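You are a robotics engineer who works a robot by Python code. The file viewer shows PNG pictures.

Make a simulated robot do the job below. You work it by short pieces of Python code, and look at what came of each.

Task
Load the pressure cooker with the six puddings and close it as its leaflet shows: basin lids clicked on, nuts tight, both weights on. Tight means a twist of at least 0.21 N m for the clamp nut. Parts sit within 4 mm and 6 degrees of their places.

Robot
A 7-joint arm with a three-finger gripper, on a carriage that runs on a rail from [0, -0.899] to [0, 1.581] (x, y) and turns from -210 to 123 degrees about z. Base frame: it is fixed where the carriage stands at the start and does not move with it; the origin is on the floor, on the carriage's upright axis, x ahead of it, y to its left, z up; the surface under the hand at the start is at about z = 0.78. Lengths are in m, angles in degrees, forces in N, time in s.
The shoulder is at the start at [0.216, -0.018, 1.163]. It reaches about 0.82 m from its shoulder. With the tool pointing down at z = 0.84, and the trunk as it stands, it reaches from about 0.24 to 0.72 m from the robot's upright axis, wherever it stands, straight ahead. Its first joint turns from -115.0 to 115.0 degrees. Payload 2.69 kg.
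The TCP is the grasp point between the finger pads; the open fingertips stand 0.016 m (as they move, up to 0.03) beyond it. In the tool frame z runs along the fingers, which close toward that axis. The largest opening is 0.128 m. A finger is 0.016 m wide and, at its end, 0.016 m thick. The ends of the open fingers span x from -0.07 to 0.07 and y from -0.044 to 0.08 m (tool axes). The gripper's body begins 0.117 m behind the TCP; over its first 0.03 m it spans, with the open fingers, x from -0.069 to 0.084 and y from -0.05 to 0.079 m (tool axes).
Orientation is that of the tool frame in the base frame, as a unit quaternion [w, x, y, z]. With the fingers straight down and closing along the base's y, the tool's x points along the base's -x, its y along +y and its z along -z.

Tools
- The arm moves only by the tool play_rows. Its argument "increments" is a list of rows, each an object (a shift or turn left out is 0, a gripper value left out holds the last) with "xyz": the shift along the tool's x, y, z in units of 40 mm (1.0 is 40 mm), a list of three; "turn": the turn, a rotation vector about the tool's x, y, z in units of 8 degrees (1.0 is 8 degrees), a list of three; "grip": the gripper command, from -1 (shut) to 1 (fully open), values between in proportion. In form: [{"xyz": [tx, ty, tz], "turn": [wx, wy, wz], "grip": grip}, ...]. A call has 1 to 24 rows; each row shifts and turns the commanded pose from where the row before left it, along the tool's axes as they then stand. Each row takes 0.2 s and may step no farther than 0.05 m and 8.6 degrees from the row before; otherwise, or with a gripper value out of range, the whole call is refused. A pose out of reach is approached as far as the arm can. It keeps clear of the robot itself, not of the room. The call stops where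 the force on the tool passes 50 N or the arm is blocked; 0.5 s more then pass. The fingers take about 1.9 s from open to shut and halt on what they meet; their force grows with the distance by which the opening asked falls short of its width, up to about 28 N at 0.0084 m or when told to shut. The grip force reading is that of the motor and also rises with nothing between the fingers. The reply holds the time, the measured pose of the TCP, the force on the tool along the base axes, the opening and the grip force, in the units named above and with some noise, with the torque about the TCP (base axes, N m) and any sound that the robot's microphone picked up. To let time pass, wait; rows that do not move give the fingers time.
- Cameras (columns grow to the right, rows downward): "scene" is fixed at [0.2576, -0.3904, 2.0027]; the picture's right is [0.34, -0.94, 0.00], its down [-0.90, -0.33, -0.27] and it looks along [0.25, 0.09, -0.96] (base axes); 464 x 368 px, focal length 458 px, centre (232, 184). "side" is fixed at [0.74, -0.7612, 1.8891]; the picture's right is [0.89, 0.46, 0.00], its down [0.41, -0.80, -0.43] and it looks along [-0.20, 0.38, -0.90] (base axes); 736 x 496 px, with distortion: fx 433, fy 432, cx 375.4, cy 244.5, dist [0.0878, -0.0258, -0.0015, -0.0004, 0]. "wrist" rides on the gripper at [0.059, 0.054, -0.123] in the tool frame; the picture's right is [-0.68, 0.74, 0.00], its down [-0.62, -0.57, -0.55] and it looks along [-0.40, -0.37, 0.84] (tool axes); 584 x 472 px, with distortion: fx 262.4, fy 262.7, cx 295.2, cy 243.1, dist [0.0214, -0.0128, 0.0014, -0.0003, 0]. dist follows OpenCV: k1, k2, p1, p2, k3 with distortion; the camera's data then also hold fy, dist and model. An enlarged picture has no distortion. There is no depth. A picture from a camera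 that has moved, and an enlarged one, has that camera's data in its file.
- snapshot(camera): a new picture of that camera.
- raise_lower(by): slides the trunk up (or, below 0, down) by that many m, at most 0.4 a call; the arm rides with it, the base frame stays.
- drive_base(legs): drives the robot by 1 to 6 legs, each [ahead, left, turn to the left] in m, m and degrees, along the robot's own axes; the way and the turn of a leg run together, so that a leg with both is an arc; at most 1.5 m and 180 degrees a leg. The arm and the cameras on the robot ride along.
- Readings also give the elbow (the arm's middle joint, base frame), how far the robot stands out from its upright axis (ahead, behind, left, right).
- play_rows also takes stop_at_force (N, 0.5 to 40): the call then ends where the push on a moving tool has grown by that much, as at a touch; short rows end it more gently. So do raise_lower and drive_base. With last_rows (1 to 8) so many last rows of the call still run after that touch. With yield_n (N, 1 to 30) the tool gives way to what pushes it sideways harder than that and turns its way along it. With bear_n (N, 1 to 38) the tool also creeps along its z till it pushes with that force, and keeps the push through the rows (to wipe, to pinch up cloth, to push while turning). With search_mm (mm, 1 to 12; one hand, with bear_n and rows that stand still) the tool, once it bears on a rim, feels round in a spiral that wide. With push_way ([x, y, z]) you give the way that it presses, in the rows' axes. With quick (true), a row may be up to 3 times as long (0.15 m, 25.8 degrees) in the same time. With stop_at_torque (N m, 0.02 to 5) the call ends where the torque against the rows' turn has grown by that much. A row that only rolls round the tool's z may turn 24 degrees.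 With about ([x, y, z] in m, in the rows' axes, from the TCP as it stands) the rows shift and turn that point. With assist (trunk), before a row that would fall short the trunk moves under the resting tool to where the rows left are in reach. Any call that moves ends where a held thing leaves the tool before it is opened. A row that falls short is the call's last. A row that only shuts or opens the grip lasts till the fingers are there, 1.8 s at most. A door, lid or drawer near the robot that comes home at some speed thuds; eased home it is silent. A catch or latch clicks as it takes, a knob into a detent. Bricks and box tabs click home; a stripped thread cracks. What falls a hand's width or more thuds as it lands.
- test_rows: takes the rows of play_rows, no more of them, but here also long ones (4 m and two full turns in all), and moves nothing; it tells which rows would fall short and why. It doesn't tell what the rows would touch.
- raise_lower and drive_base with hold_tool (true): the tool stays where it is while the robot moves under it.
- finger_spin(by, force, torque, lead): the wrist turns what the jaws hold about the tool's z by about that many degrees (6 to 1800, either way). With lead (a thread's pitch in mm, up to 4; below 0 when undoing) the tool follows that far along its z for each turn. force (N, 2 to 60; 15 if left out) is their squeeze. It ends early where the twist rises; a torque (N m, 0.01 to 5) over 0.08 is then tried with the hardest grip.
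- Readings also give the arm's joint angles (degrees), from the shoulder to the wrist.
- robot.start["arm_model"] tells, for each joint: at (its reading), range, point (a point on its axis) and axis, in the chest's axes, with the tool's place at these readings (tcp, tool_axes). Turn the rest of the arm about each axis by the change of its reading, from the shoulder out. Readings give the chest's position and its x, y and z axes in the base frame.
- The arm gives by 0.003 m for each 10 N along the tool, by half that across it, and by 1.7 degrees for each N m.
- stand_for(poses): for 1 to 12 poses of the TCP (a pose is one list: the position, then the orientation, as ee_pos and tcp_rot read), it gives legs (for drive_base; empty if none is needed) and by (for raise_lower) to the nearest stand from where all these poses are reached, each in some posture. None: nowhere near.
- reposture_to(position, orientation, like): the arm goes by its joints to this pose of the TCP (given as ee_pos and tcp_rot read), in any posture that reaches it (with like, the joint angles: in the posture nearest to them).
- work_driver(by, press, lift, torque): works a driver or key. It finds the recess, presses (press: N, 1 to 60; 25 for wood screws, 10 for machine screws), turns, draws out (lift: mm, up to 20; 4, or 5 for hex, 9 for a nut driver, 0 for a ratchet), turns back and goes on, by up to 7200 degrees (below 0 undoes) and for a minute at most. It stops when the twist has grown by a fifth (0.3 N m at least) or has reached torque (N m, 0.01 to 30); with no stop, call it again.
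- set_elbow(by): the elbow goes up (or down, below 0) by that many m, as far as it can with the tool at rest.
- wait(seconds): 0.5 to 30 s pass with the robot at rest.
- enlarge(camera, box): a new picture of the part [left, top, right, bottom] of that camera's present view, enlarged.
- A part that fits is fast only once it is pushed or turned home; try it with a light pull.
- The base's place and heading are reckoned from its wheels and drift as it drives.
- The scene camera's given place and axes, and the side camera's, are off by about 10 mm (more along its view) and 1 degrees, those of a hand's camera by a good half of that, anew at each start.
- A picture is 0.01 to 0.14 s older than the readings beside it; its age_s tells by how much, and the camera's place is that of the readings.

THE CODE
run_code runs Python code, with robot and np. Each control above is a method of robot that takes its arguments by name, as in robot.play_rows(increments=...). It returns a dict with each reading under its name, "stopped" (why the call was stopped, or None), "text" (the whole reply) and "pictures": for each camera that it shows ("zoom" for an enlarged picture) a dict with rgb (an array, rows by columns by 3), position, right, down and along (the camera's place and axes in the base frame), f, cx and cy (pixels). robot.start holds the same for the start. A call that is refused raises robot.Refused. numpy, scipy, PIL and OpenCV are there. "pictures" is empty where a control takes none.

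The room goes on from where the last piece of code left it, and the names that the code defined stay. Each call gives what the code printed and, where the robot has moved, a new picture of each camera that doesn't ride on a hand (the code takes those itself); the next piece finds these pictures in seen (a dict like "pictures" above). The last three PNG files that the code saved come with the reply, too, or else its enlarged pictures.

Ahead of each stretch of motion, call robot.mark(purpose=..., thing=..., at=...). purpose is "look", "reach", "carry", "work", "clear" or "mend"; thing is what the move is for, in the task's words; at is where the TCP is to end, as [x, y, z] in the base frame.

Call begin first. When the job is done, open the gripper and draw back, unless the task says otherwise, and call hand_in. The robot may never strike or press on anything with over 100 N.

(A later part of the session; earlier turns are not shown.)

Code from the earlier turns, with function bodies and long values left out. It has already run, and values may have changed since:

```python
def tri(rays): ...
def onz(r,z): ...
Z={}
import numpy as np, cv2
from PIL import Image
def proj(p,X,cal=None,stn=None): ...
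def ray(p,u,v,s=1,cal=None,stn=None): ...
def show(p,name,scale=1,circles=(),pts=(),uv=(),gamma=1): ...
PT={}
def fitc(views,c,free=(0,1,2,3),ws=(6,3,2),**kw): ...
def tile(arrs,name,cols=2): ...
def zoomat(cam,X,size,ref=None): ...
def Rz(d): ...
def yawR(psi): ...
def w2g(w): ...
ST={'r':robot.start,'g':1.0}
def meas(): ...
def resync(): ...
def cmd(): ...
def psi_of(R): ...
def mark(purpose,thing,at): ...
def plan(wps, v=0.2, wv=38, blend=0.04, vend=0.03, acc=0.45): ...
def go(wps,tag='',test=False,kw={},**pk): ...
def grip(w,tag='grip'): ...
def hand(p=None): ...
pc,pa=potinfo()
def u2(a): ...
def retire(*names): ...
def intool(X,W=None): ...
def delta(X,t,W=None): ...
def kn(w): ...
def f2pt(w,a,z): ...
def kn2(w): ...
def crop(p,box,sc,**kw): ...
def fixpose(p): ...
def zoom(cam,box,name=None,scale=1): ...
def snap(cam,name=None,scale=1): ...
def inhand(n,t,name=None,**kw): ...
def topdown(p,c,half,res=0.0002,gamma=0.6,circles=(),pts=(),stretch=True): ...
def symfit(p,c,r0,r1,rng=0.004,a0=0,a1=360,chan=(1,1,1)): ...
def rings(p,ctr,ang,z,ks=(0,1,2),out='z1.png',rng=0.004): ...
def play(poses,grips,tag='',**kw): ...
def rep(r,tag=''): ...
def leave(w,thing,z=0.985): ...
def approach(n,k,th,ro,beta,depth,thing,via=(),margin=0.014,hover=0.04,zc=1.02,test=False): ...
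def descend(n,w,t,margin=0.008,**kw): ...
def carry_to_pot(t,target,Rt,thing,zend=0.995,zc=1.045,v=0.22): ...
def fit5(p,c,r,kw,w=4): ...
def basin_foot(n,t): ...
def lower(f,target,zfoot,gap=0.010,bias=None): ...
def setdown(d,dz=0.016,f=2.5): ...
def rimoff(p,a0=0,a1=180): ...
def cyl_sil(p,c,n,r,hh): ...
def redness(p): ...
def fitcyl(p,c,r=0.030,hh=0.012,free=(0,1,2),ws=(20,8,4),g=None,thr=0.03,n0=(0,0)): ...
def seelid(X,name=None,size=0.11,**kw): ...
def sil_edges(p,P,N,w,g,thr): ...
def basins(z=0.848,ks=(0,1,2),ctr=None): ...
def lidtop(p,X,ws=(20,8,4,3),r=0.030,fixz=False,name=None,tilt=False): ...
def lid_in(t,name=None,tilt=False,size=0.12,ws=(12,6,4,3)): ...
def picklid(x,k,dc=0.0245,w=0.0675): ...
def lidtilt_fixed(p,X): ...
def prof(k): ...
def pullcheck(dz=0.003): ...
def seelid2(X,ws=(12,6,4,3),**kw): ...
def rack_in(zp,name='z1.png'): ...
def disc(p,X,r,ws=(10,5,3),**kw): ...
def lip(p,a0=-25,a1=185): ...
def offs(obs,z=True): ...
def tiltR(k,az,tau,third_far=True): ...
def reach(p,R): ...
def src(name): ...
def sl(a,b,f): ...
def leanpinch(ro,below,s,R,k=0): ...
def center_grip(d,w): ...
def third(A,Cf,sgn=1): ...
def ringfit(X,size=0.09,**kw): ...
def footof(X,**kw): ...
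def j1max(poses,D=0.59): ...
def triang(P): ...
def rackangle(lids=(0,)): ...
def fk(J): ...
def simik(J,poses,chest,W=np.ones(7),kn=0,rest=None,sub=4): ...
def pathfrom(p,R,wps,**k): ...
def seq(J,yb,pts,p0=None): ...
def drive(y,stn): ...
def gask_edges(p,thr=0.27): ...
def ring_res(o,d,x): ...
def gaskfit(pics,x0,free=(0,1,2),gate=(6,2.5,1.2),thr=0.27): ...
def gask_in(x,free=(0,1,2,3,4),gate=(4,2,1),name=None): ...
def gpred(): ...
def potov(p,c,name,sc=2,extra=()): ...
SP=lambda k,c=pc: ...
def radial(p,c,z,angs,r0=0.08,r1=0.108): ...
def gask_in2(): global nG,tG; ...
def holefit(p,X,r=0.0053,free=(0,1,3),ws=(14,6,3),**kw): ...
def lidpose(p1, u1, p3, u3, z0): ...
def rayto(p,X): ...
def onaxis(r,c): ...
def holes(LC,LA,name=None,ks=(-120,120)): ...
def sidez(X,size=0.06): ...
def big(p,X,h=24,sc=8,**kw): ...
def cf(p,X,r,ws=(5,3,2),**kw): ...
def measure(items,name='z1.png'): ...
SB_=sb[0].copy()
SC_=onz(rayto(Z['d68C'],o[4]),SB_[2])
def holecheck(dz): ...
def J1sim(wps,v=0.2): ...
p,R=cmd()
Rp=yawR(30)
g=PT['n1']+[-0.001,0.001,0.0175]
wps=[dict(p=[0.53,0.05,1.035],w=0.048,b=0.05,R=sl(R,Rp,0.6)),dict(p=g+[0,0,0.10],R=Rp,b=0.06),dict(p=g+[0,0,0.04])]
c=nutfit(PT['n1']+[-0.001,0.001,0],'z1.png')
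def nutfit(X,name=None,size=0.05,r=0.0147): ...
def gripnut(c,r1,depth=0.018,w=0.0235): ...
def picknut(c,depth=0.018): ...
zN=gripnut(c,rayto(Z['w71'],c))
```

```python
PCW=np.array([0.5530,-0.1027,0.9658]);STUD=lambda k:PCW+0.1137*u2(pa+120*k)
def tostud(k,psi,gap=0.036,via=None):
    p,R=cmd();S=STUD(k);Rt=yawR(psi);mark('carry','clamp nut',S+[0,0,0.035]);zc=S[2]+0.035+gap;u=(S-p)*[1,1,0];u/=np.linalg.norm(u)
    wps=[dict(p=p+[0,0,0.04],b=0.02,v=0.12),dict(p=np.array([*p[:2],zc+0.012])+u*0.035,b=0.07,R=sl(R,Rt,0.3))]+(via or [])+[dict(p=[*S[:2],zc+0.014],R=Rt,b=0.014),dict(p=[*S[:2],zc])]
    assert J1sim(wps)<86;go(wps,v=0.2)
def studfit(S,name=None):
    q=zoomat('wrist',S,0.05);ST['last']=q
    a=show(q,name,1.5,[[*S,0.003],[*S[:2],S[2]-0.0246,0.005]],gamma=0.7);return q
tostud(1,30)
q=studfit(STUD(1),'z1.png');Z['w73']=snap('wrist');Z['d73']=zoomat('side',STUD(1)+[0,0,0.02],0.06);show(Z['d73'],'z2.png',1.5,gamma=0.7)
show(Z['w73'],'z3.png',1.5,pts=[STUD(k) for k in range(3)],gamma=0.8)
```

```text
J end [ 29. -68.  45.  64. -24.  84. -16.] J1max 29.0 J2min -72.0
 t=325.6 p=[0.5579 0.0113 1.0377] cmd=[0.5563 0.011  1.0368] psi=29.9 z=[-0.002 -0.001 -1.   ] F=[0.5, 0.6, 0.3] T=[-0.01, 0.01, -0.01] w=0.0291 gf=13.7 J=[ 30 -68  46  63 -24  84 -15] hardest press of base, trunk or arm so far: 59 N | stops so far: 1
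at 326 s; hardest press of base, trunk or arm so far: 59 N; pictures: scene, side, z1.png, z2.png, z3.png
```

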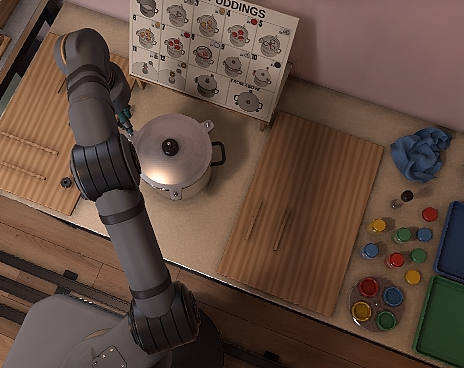

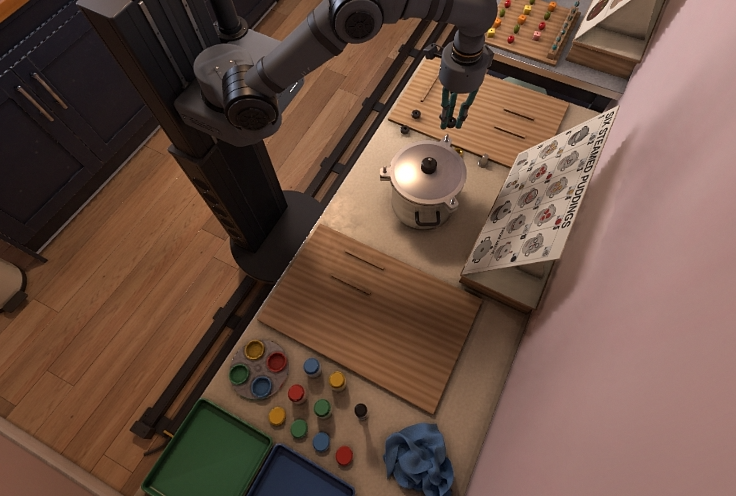

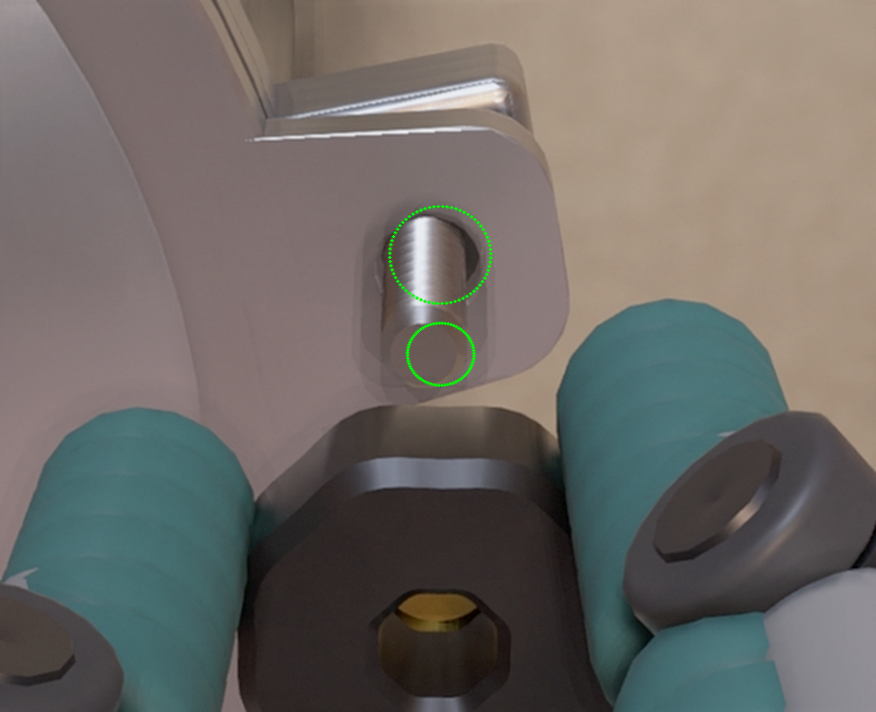

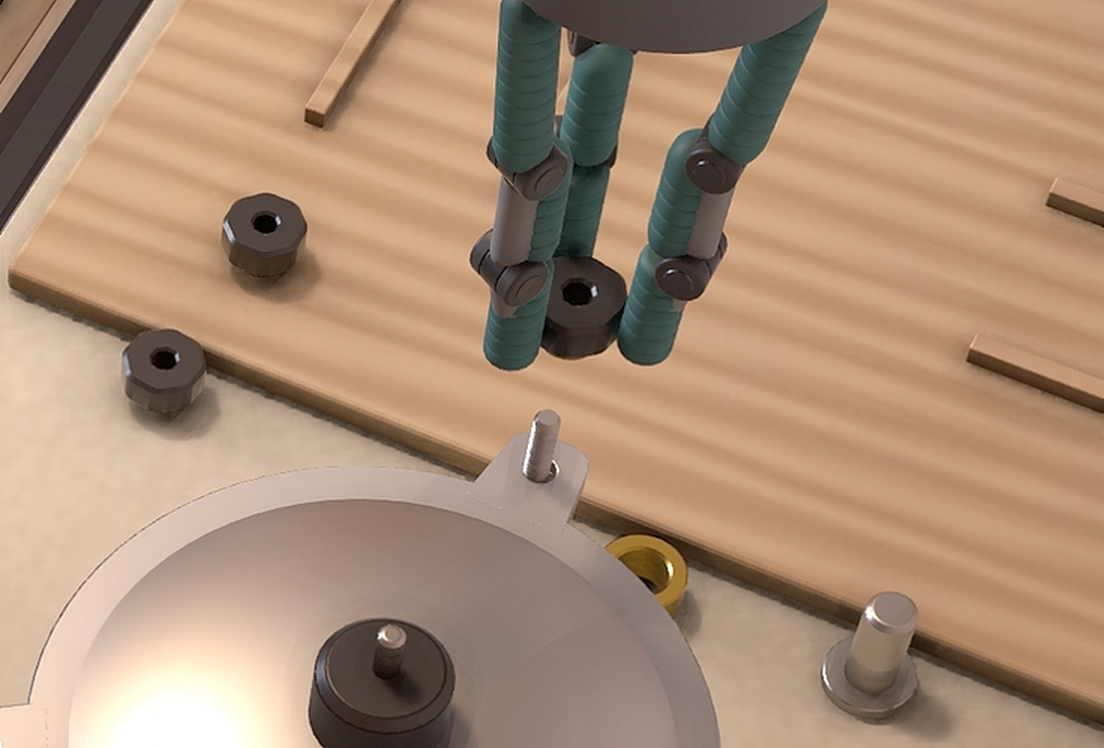

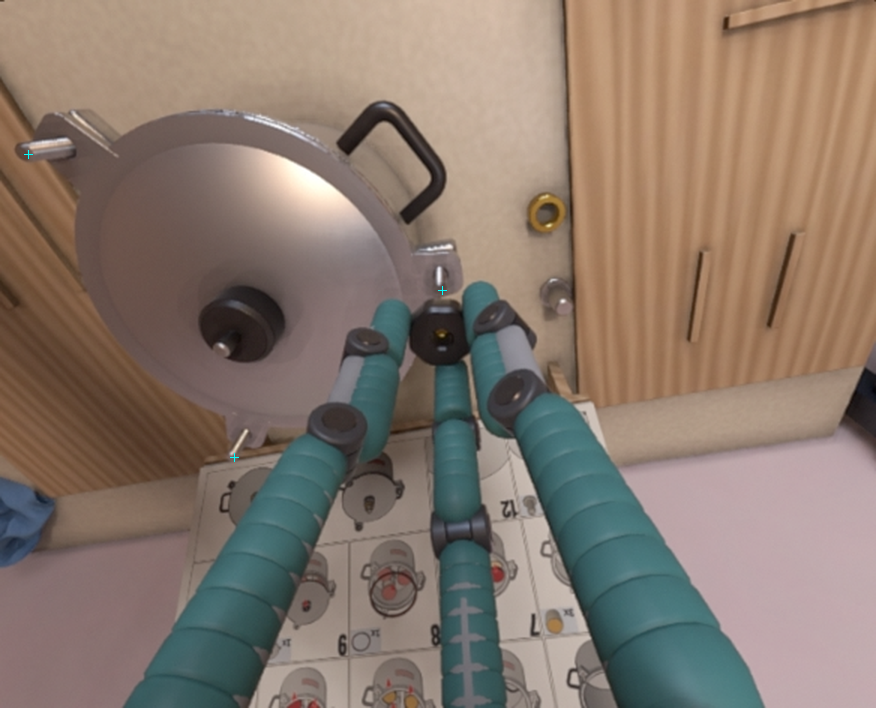

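```python
qA=q;qB=zoomat('wrist',STUD(0),0.05);qC=zoomat('wrist',STUD(2),0.05)
tile([big(qA,STUD(1),60,3,pts=[STUD(1)]),big(qB,STUD(0),60,3,pts=[STUD(0)]),big(qC,STUD(2),60,3,pts=[STUD(2)])],'z1.png',3)
for q_,k in((qA,1),(qB,0),(qC,2)): print(proj(q_,STUD(k)).round(1))
```

```text
[[293.3 235.8]]
[[290.7 237.2]]
[[120.3 237.7]]
at 326 s; hardest press of base, trunk or arm so far: 59 N; pictures: z1.png
```

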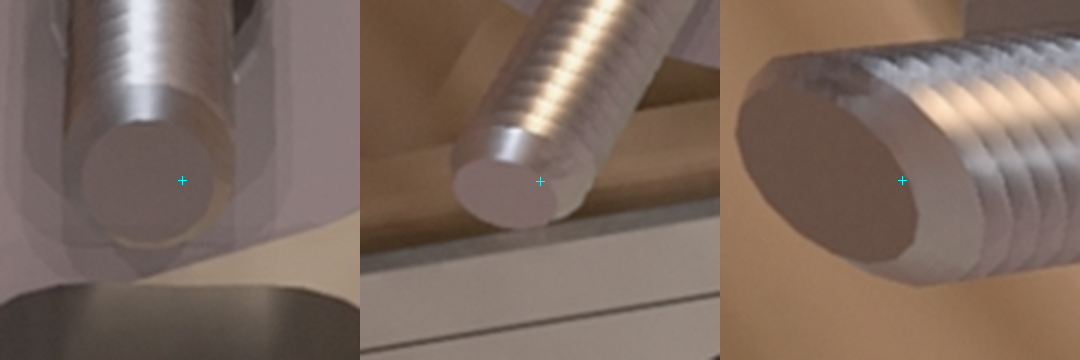

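```python
def px(q_,X,du,dv,sc=3):
    u,v=proj(q_,X)[0];return (q_,X,u+du/sc,v+dv/sc,1)
dS=offs([px(qA,STUD(1),148-182,183-180),px(qB,STUD(0),505-540,194-181),px(qC,STUD(2),827-902,173-180)])
S=STUD(1)+dS;h,Rh=hand();print(S.round(4),'hand - stud',(h-S).round(4))
SA_=onz(ray(Z['d73'],547,418,1.5),0.9667);N=onz(ray(Z['d73'],578,292,1.5),0.9667+h[2]-zN-S[2]);print('side: nut - stud',(N-SA_).round(4))
p,R=cmd();tp=S+[0,0,0.035+0.005]
go([dict(p=[*tp[:2],p[2]-0.012],b=0.005),dict(p=tp)],v=0.08)
def nutside(Ss,S,name='z2.png'):
    h,Rh=hand();X=Ss+[0,0,h[2]-zN-S[2]];q=zoomat('side',X,0.06);c=cf(q,X,0.0048,ws=(6,4,3),sign=1);print('  side: nut - stud',(c[:3]-Ss).round(4));ST['side']=q
    tile([big(q,X,60,5,circles=[c,[*Ss,0.003]]),crop(studfit(S),[172,80,412,320],2.5,gamma=0.7,circles=[[*S[:2],S[2]-0.0246,0.004]])[1]],name);return c[:3]-Ss
e=nutside(SA_,S)
```

```text
offs [-0.7 -1.4  1.3] [ 0.2  0.3 -0.4 -0.3  0.1 -0.   0.1]
[0.5556 0.0096 0.9671] hand - stud [0.0007 0.0014 0.0697]
side: nut - stud [0.0005 0.0023 0.0524]
 t=326.7 p=[0.5549 0.0075 1.0096] cmd=[0.5556 0.0096 1.0071] psi=29.9 z=[-0.001  0.002 -1.   ] F=[-0.2, -0.2, -0.8] T=[-0.02, 0.01, -0.01] w=0.0291 gf=13.2 J=[ 33 -71  49  65 -22  78 -13] hardest press of base, trunk or arm so far: 59 N | stops so far: 1
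  side: nut - stud [-0.0021  0.0012  0.0227]
at 327 s; hardest press of base, trunk or arm so far: 59 N; pictures: scene, side, z2.png
```

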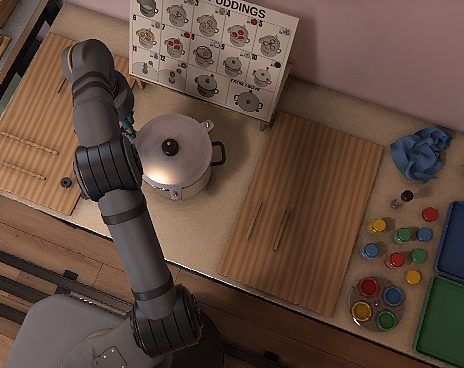

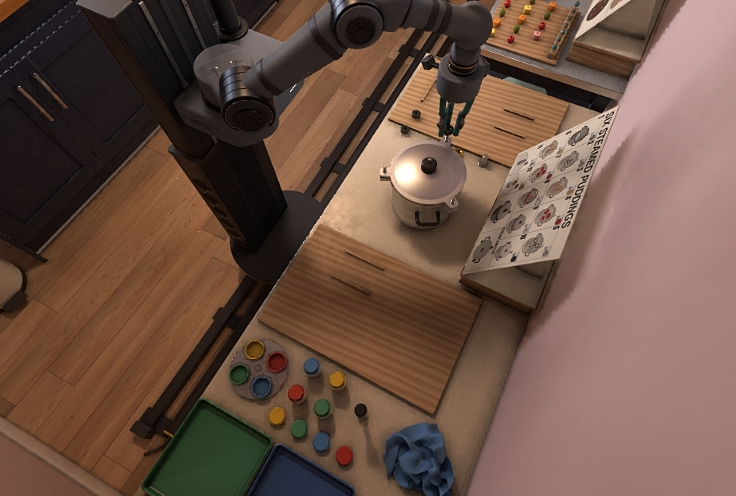

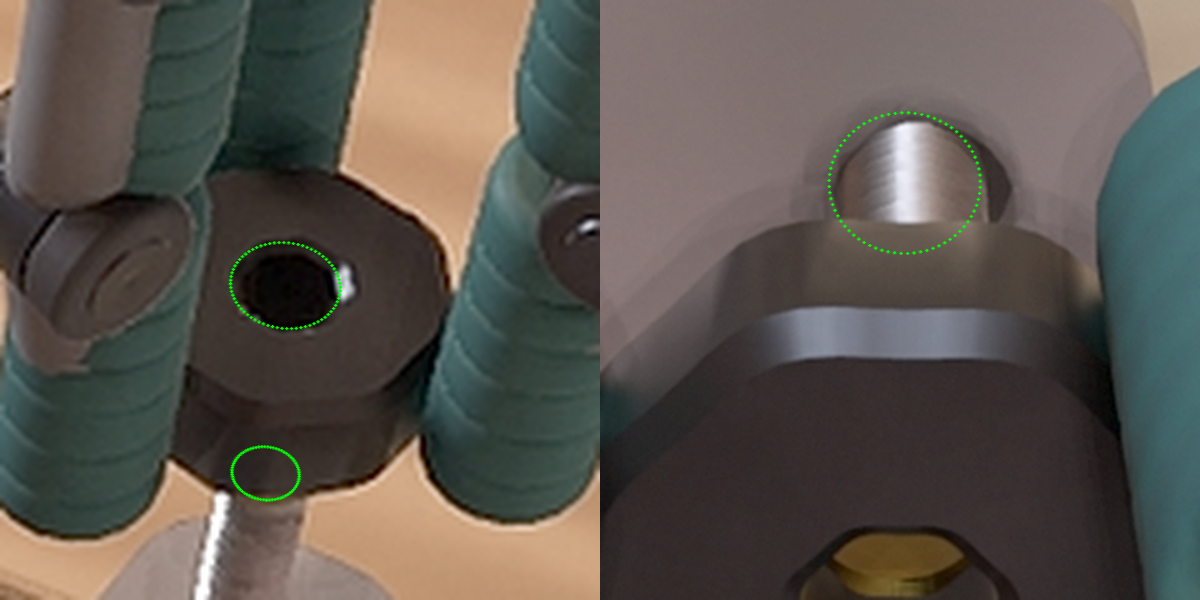

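```python
p,R=cmd();r=play([(p+[0.0005,0.0003,-0.0015*(i+1)],R) for i in range(14)],[None]*14,'touch',stop_at_force=3)
h,Rh=hand();print('nut top above stud top',h[2]-zN-S[2]);e=nutside(SA_,S)
```

```text
touch t=329.8 p=[0.5564 0.009  0.9856] cmd=[0.5561 0.0099 0.9861] psi=29.9 z=[-0.002  0.001 -1.   ] F=[-0.3, -0.2, -0.1] T=[0.03, 0.03, 0.01] w=0.0291 gf=13.9 J=[ 34 -72  51  65 -21  75 -12] hardest press of base, trunk or arm so far: 59 N | stops so far: 1
nut top above stud top 0.0016816368697506467
  side: nut - stud [-0.0009  0.0005  0.0017]
at 330 s; hardest press of base, trunk or arm so far: 59 N; pictures: scene, side, z2.png
```

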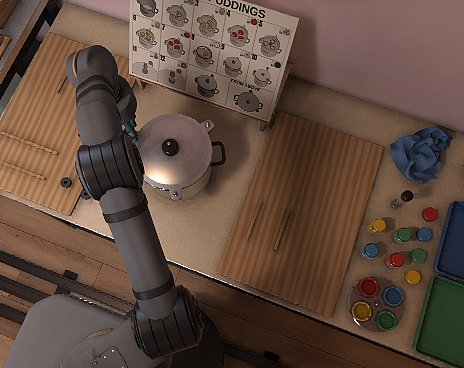

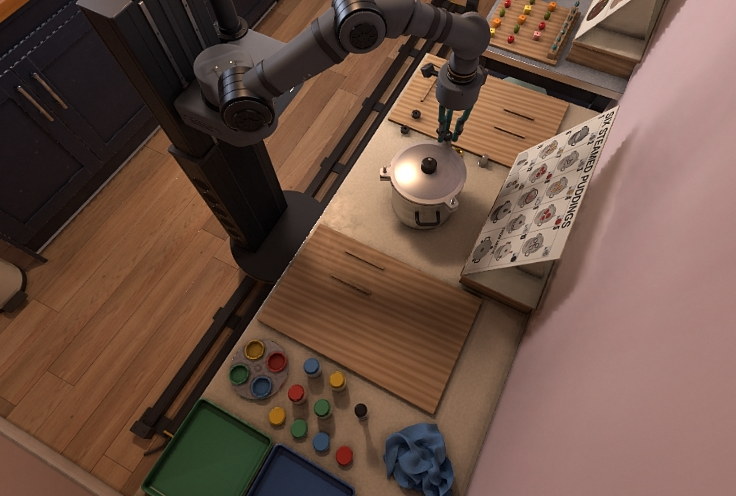

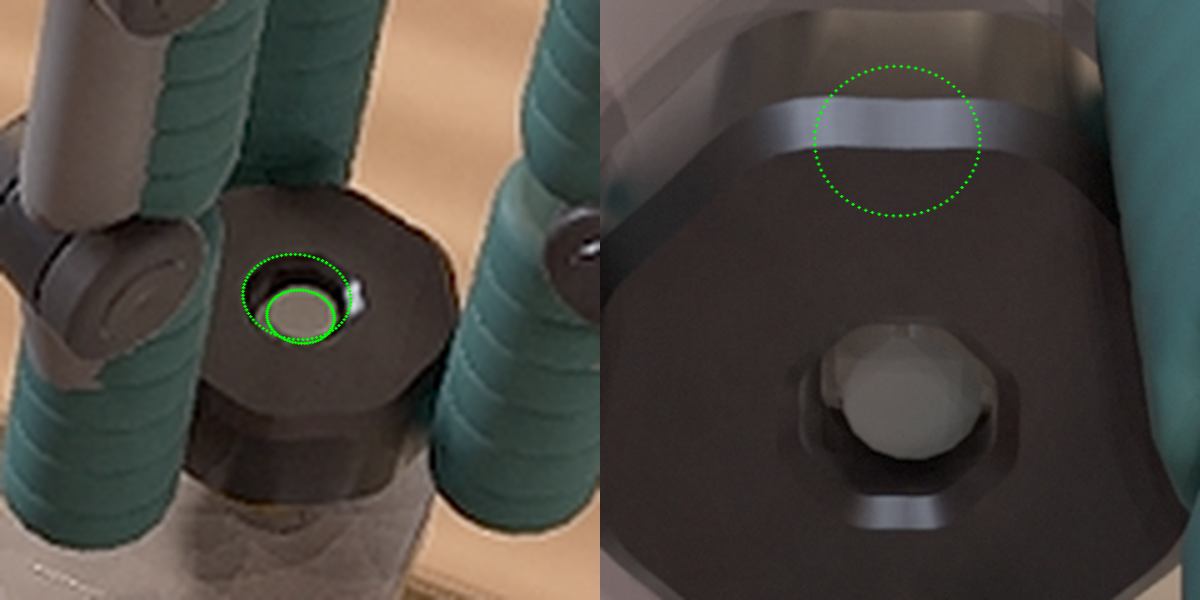

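```python
p,R=cmd();r=play([(p+[0,0,-0.0015*(i+1)],R) for i in range(7)],[None]*7,'touch',stop_at_force=3)
h,Rh=hand();print('nut top above stud top',h[2]-zN-S[2])
def nutview(Ss,S,name='z2.png'):
    q=zoomat('side',Ss,0.06);w=zoomat('wrist',S,0.06);ST['side']=q;ST['last']=w
    tile([big(q,Ss-[0,0,0.008],60,5),cv2.resize(show(w,None,1,gamma=0.6),None,fx=600/475,fy=600/475)],name)
nutview(SA_,S)
```

```text
touch t=331.1 p=[0.5567 0.01   0.9826] cmd=[0.5561 0.0099 0.9831] psi=29.9 z=[-0.001  0.002 -1.   ] F=[-0.1, 0.9, 1.3] T=[0.03, -0.04, 0.03] w=0.0291 gf=13.4 J=[ 34 -72  52  65 -21  74 -12] hardest press of base, trunk or arm so far: 59 N | stops so far: 1 | stopped in row 4: the force on the tool changed by as much as was asked; the commanded pose now lies on the row's line, as far along as the tool got
nut top above stud top -0.001318363130249467
at 331 s; hardest press of base, trunk or arm so far: 59 N; pictures: scene, side, z2.png
```

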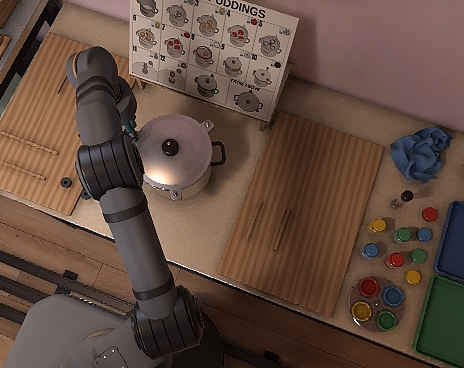

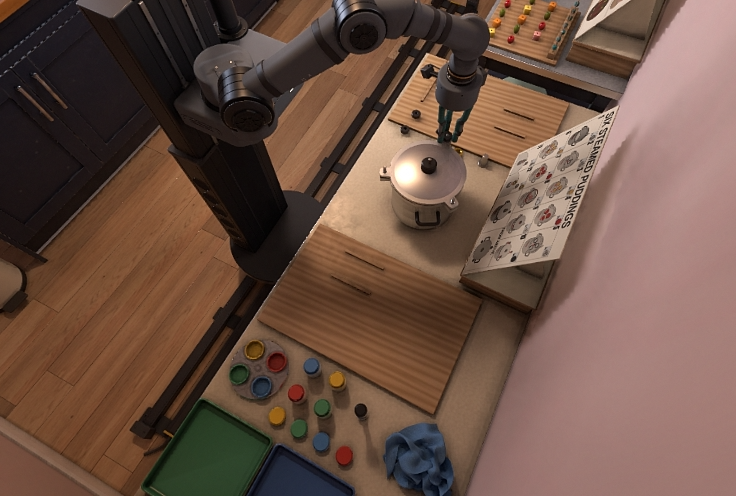

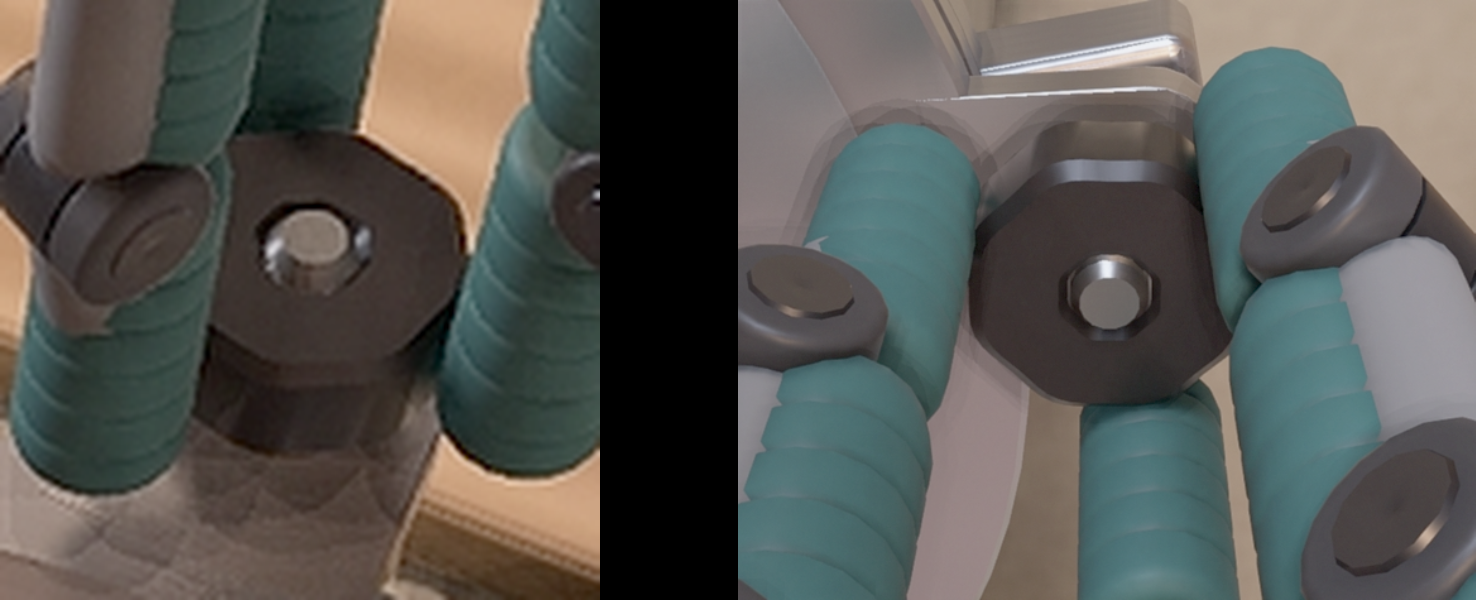

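```python
p,R=cmd();mark('work','clamp nut',p+[0,0,-0.004])
def spin(by,torque=0.3,lead=1.5,force=15):
    z0=ST['r']['ee_pos'][2];r=robot.finger_spin(by=by,force=force,torque=torque,lead=lead);c0=ST['cmd'][0].copy();ST['r']=r;resync()
    Rm=ST['cmd'][1];ST['cmd']=(np.array([c0[0],c0[1],c0[2]+r['ee_pos'][2]-z0]),yawR(psi_of(Rm)));ST['g']=w2g(r['grip_width']);rep(r,'spin');return r
r=spin(360);nutview(SA_,S)
```

```text
spin t=356.7 p=[0.5573 0.0101 0.9808] cmd=[0.5561 0.0099 0.9813] psi=29.9 z=[ 0.01   0.001 -1.   ] F=[0.3, -0.5, -0.5] T=[-0.04, 0.02, 0.01] w=0.0437 gf=0.0 J=[ 23 -60  46  79 -18  65 -10] mean force: [0.14, 0.0, -0.14] | hardest press of base, trunk or arm so far: 59 N | stops so far: 1 | fingers rolled: 360.0 | strokes: 4
at 357 s; hardest press of base, trunk or arm so far: 59 N; pictures: scene, side, z2.png
```

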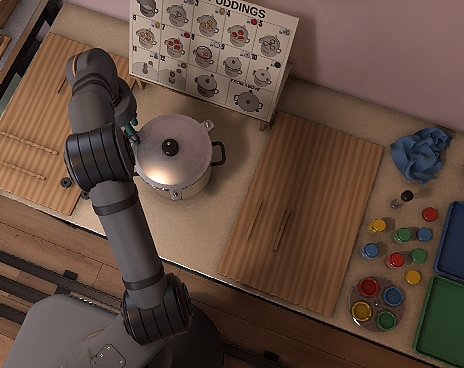

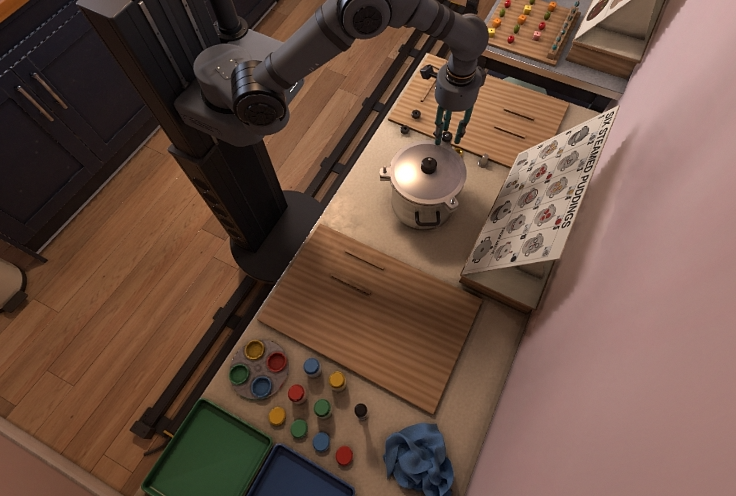

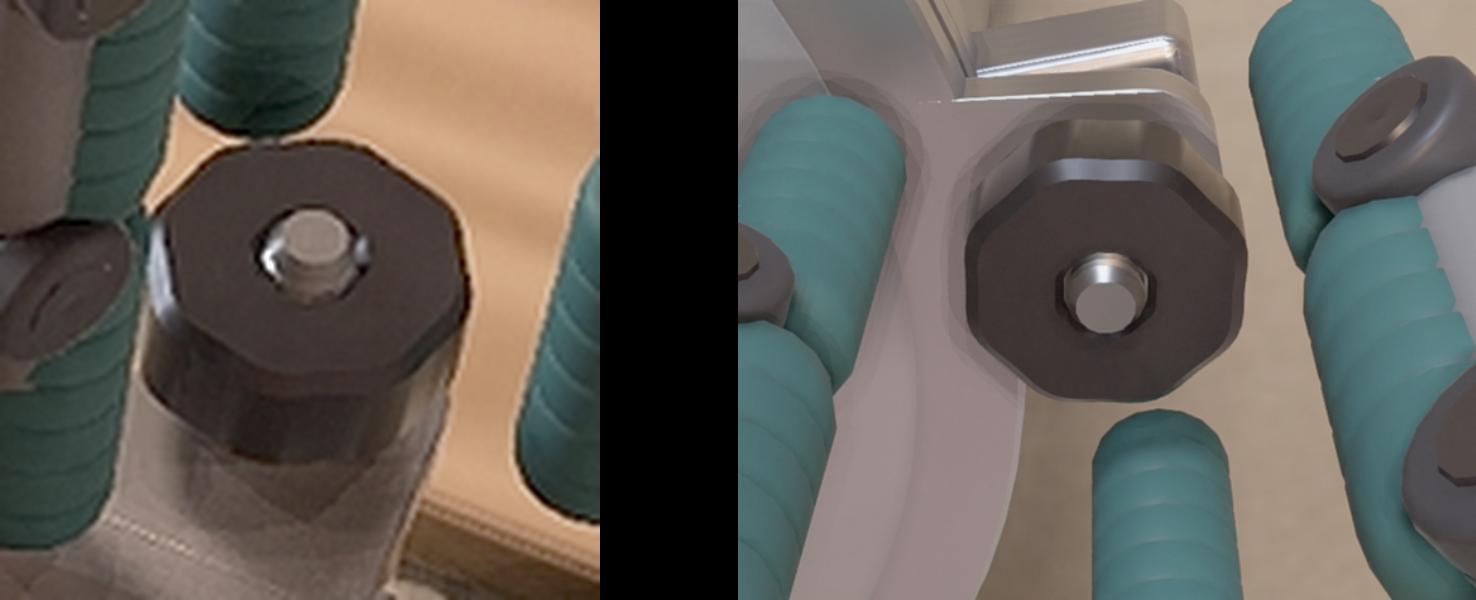

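```python
r=spin(1800,lead=1.25);print(r['text']);nutview(SA_,S)
```

```text
spin t=421.1 p=[0.5584 0.01   0.979 ] cmd=[0.5561 0.0099 0.9795] psi=-64.8 z=[ 0.005 -0.01  -1.   ] F=[1.3, -0.4, -1.0] T=[0.0, 0.0, -0.01] w=0.0437 gf=0.1 J=[ -4 -27  38  96 -15  54  82] mean force: [0.11, 0.04, -0.04] | hardest press of base, trunk or arm so far: 59 N | stops so far: 1 | fingers rolled: 840.0 | strokes: 9 | stopped: the twist at the wrist rose to the torque asked for
t: 421.1
ee_pos: [0.5584, 0.01, 0.979]
tcp_rot: [0.005, 0.536, 0.845, -0.003]
ft_force: [1.3, -0.4, -1.0]
mean force: [0.11, 0.04, -0.04]
ft_torque: [0.0, 0.0, -0.01]
grip_width: 0.0437
gripper_force: 0.1
joint angles: [-3.7, -26.6, 37.5, 96.2, -15.2, 53.8, 81.9]
elbow: [0.3919, -0.0868, 1.3927]
trunk travel left (down, up): [-0.804, 0.186]
robot x, y, heading: [0.0013, -0.2007, 0.6]
stands out: [0.627, 0.218, 1.994, 0.908]
chest position: [-0.0007, -0.2021, 1.1865]
chest axes: [[1.0, 0.0092, 0.0], [-0.0092, 1.0, 0.0], [0.0, 0.0, 1.0]]
hardest press of base, trunk or arm so far: 59 N
stops so far: 1
fingers rolled: 840.0
strokes: 9
stopped: the twist at the wrist rose to the torque asked for
at 421 s; hardest press of base, trunk or arm so far: 59 N; pictures: scene, side, z2.png
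```

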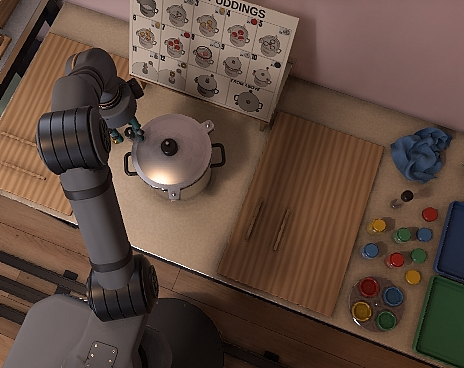

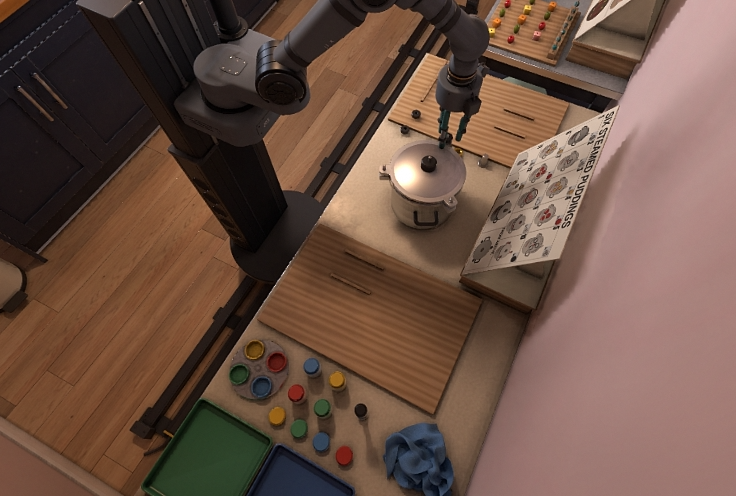

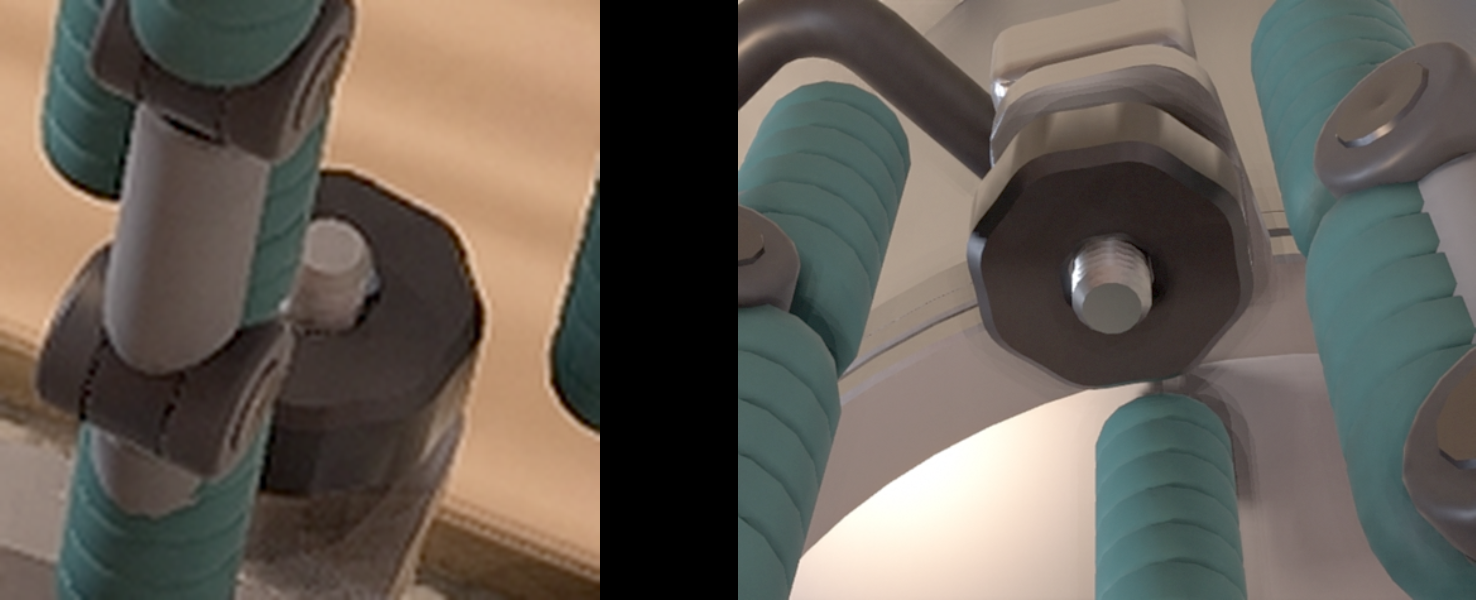

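```python
Z['d74']=zoom('side',[380,125,480,225]);show(Z['d74'],'z1.png',1.5,gamma=0.8,pts=[SB_,SC_,SA_])
Z['s74']=zoom('scene',[115,105,235,210]);show(Z['s74'],'z2.png',2,gamma=0.8,pts=[SB_,SC_,SA_])
Z['w74']=snap('wrist');show(Z['w74'],'z3.png',2,gamma=0.8,pts=[STUD(k)+dS for k in range(3)])
```

```text
at 421 s; hardest press of base, trunk or arm so far: 59 N; pictures: z1.png, z2.png, z3.png
```

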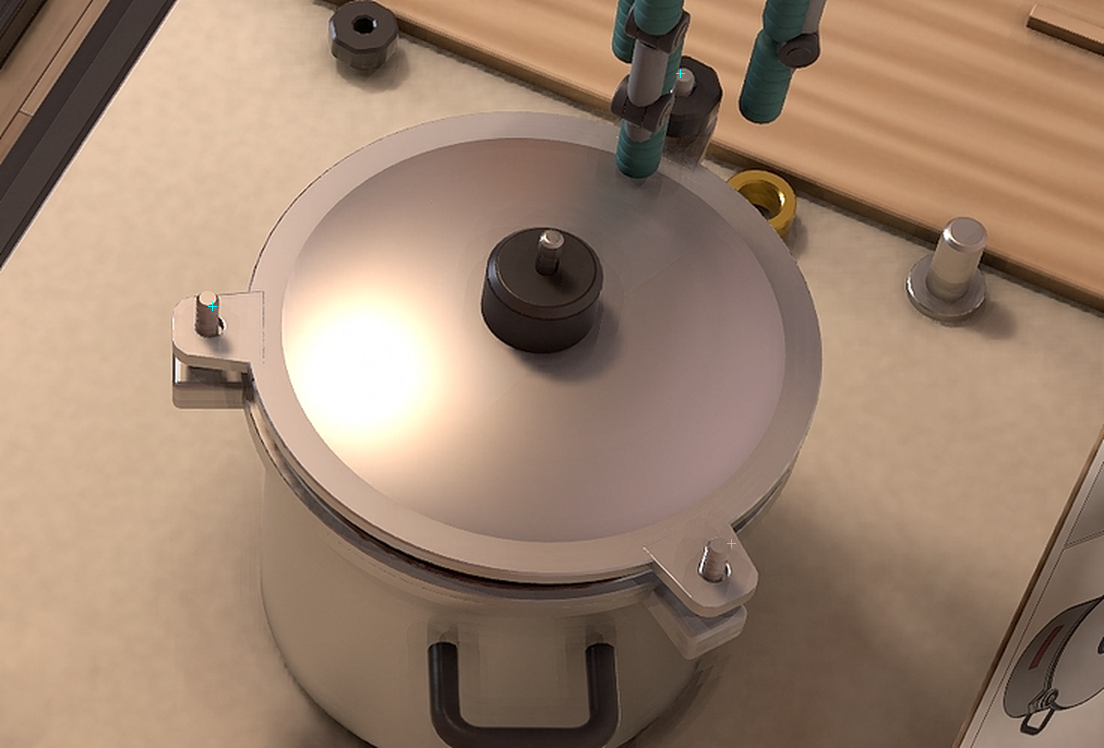

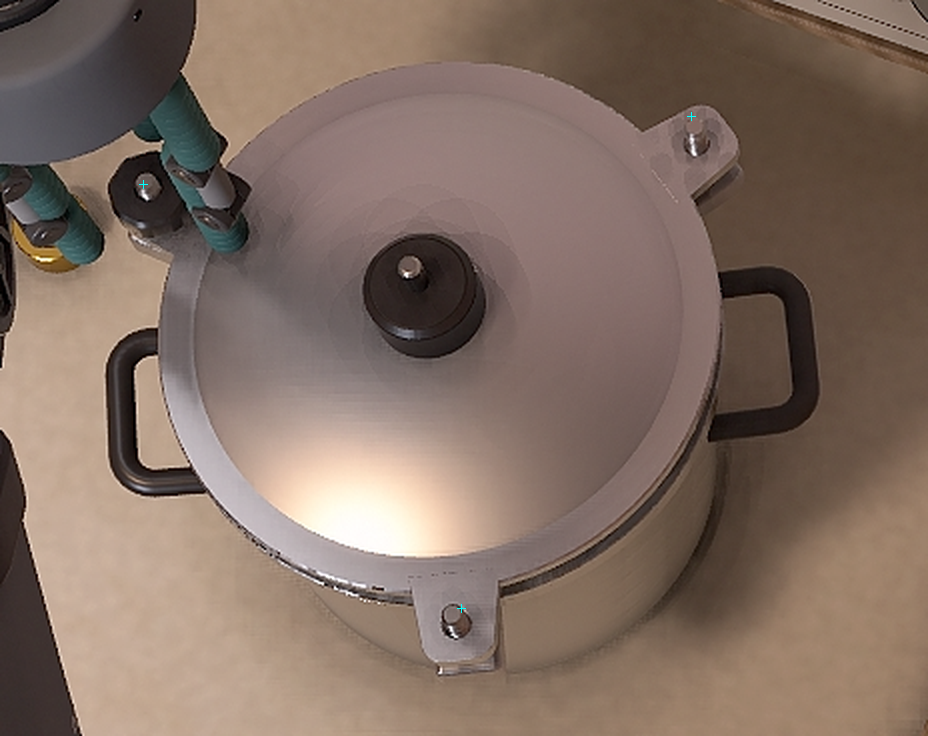

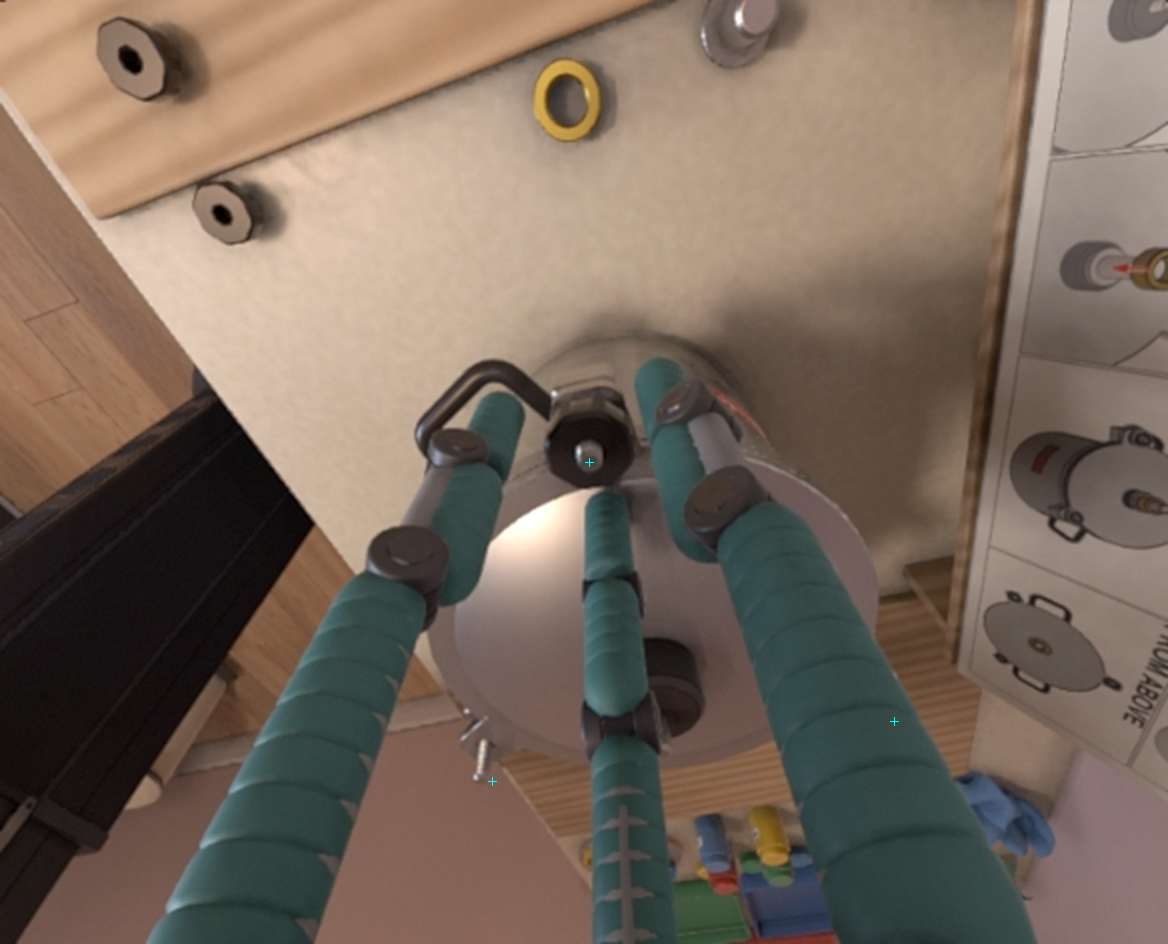

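```python
def studtop(S,ws=(25,10,5,3)):
    q=zoomat('wrist',S,0.05);ST['last']=q;c=cf(q,S,0.003,ws=ws);ST['img']=show(q,None,1,[c],gamma=0.6);return c[:3]
c=nutfit([*onz(ray(Z['w74'],590,450,2),0.9618)]);Sx=studtop(onz(ray(Z['w74'],590,457,2),0.9671),ws=(8,5,3));Image.fromarray(ST['img']).save('z1.png')
p,R=cmd();print('stud - hand',(Sx-p).round(4))
R2=Rz(200)*R;ps=[(np.array([*Sx[:2],p[2]+0.0007*f]),Rz(200*f)*R) for f in np.linspace(0.1,1,10)]
print(simik(ST['r']['joint angles'],ps,np.array(ST['r']['chest position']))[[0,4,9]].round())
```

```text
  nut hole [0.5566 0.0071 0.9618 0.005 ] 0.15
stud - hand [ 0.0002  0.0024 -0.0124]
[[  -2.  -29.   38.   95.  -15.   55.   62.]
 [   3.  -37.   39.   92.  -15.   57.  -17.]
 [   9.  -43.   41.   89.  -16.   59. -116.]]
at 421 s; hardest press of base, trunk or arm so far: 59 N; pictures: z1.png
```

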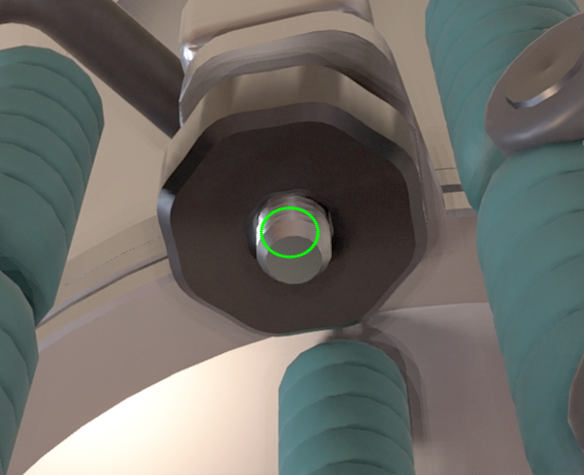

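```python
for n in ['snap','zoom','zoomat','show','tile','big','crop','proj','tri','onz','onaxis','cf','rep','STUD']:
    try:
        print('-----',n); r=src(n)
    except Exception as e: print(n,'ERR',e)
print(cmd()[0],psi_of(cmd()[1]),meas()[0],meas()[1].as_rotvec(degrees=True))
print(ST['r']['text'])
print(SA_,SB_,SC_,pa,[STUD(k) for k in range(3)])
from PIL import Image
for c in ['scene','side','wrist']:
    p=snap(c);Image.fromarray(p['rgb']).save(c+'.png')
```

```text
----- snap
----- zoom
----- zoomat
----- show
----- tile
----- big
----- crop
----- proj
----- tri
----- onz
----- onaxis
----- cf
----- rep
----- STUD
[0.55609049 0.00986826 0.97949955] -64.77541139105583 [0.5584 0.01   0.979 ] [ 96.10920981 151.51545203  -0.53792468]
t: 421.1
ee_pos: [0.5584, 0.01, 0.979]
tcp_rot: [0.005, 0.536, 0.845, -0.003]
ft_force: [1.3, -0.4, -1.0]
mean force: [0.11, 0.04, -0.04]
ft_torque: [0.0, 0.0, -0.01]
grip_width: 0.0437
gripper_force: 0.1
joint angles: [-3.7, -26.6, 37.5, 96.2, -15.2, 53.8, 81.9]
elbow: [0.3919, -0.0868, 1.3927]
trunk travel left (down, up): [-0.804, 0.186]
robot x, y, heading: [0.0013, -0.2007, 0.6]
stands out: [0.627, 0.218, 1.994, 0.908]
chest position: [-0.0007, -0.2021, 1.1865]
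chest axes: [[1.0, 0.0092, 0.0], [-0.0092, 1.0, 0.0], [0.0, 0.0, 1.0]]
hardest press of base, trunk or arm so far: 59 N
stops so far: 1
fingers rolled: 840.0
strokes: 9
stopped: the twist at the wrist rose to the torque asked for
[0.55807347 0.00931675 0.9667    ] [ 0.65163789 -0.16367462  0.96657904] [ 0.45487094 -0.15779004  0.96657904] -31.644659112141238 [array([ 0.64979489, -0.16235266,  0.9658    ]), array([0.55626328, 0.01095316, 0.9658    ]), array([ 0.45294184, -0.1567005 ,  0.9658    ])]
at 421 s; hardest press of base, trunk or arm so far: 59 N; pictures: scene.png, side.png, wrist.png
```

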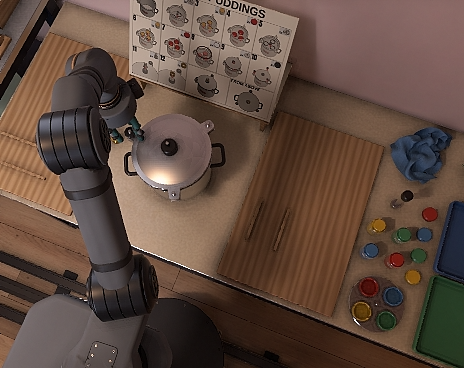

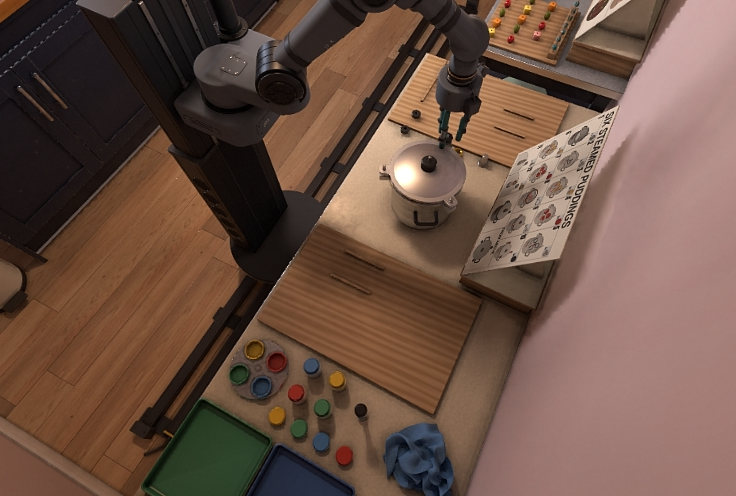

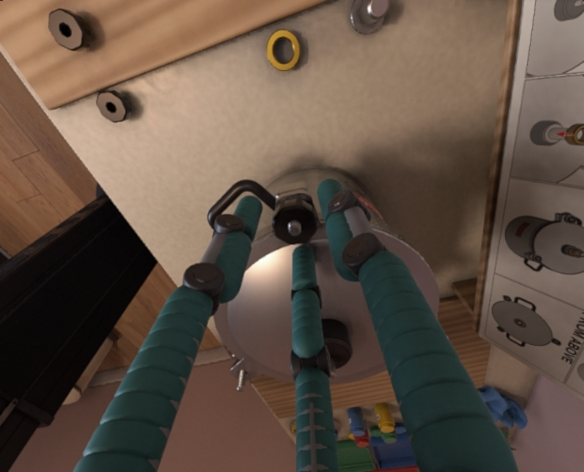

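```python
h,Rh=hand();print(h,cmd()[0],meas()[0])
q=zoomat('wrist',[*h[:2],0.962],0.05)
a=show(q,None,1.3,[[*h[:2],0.967,0.004],[*h[:2],0.9605,0.0147]],gamma=0.55)
s=zoomat('side',[0.553,-0.1027,0.95],0.28);b=show(s,None,1,gamma=0.7,pts=[SA_,SB_,SC_])
tile([a,b],'z1.png')
print(q['rgb'].shape, s['rgb'].shape)
```

```text
[0.55609049 0.00986826 0.97949955] [0.55609049 0.00986826 0.97949955] [0.5584 0.01   0.979 ]
(475, 584, 3) (499, 736, 3)
at 421 s; hardest press of base, trunk or arm so far: 59 N; pictures: z1.png
```

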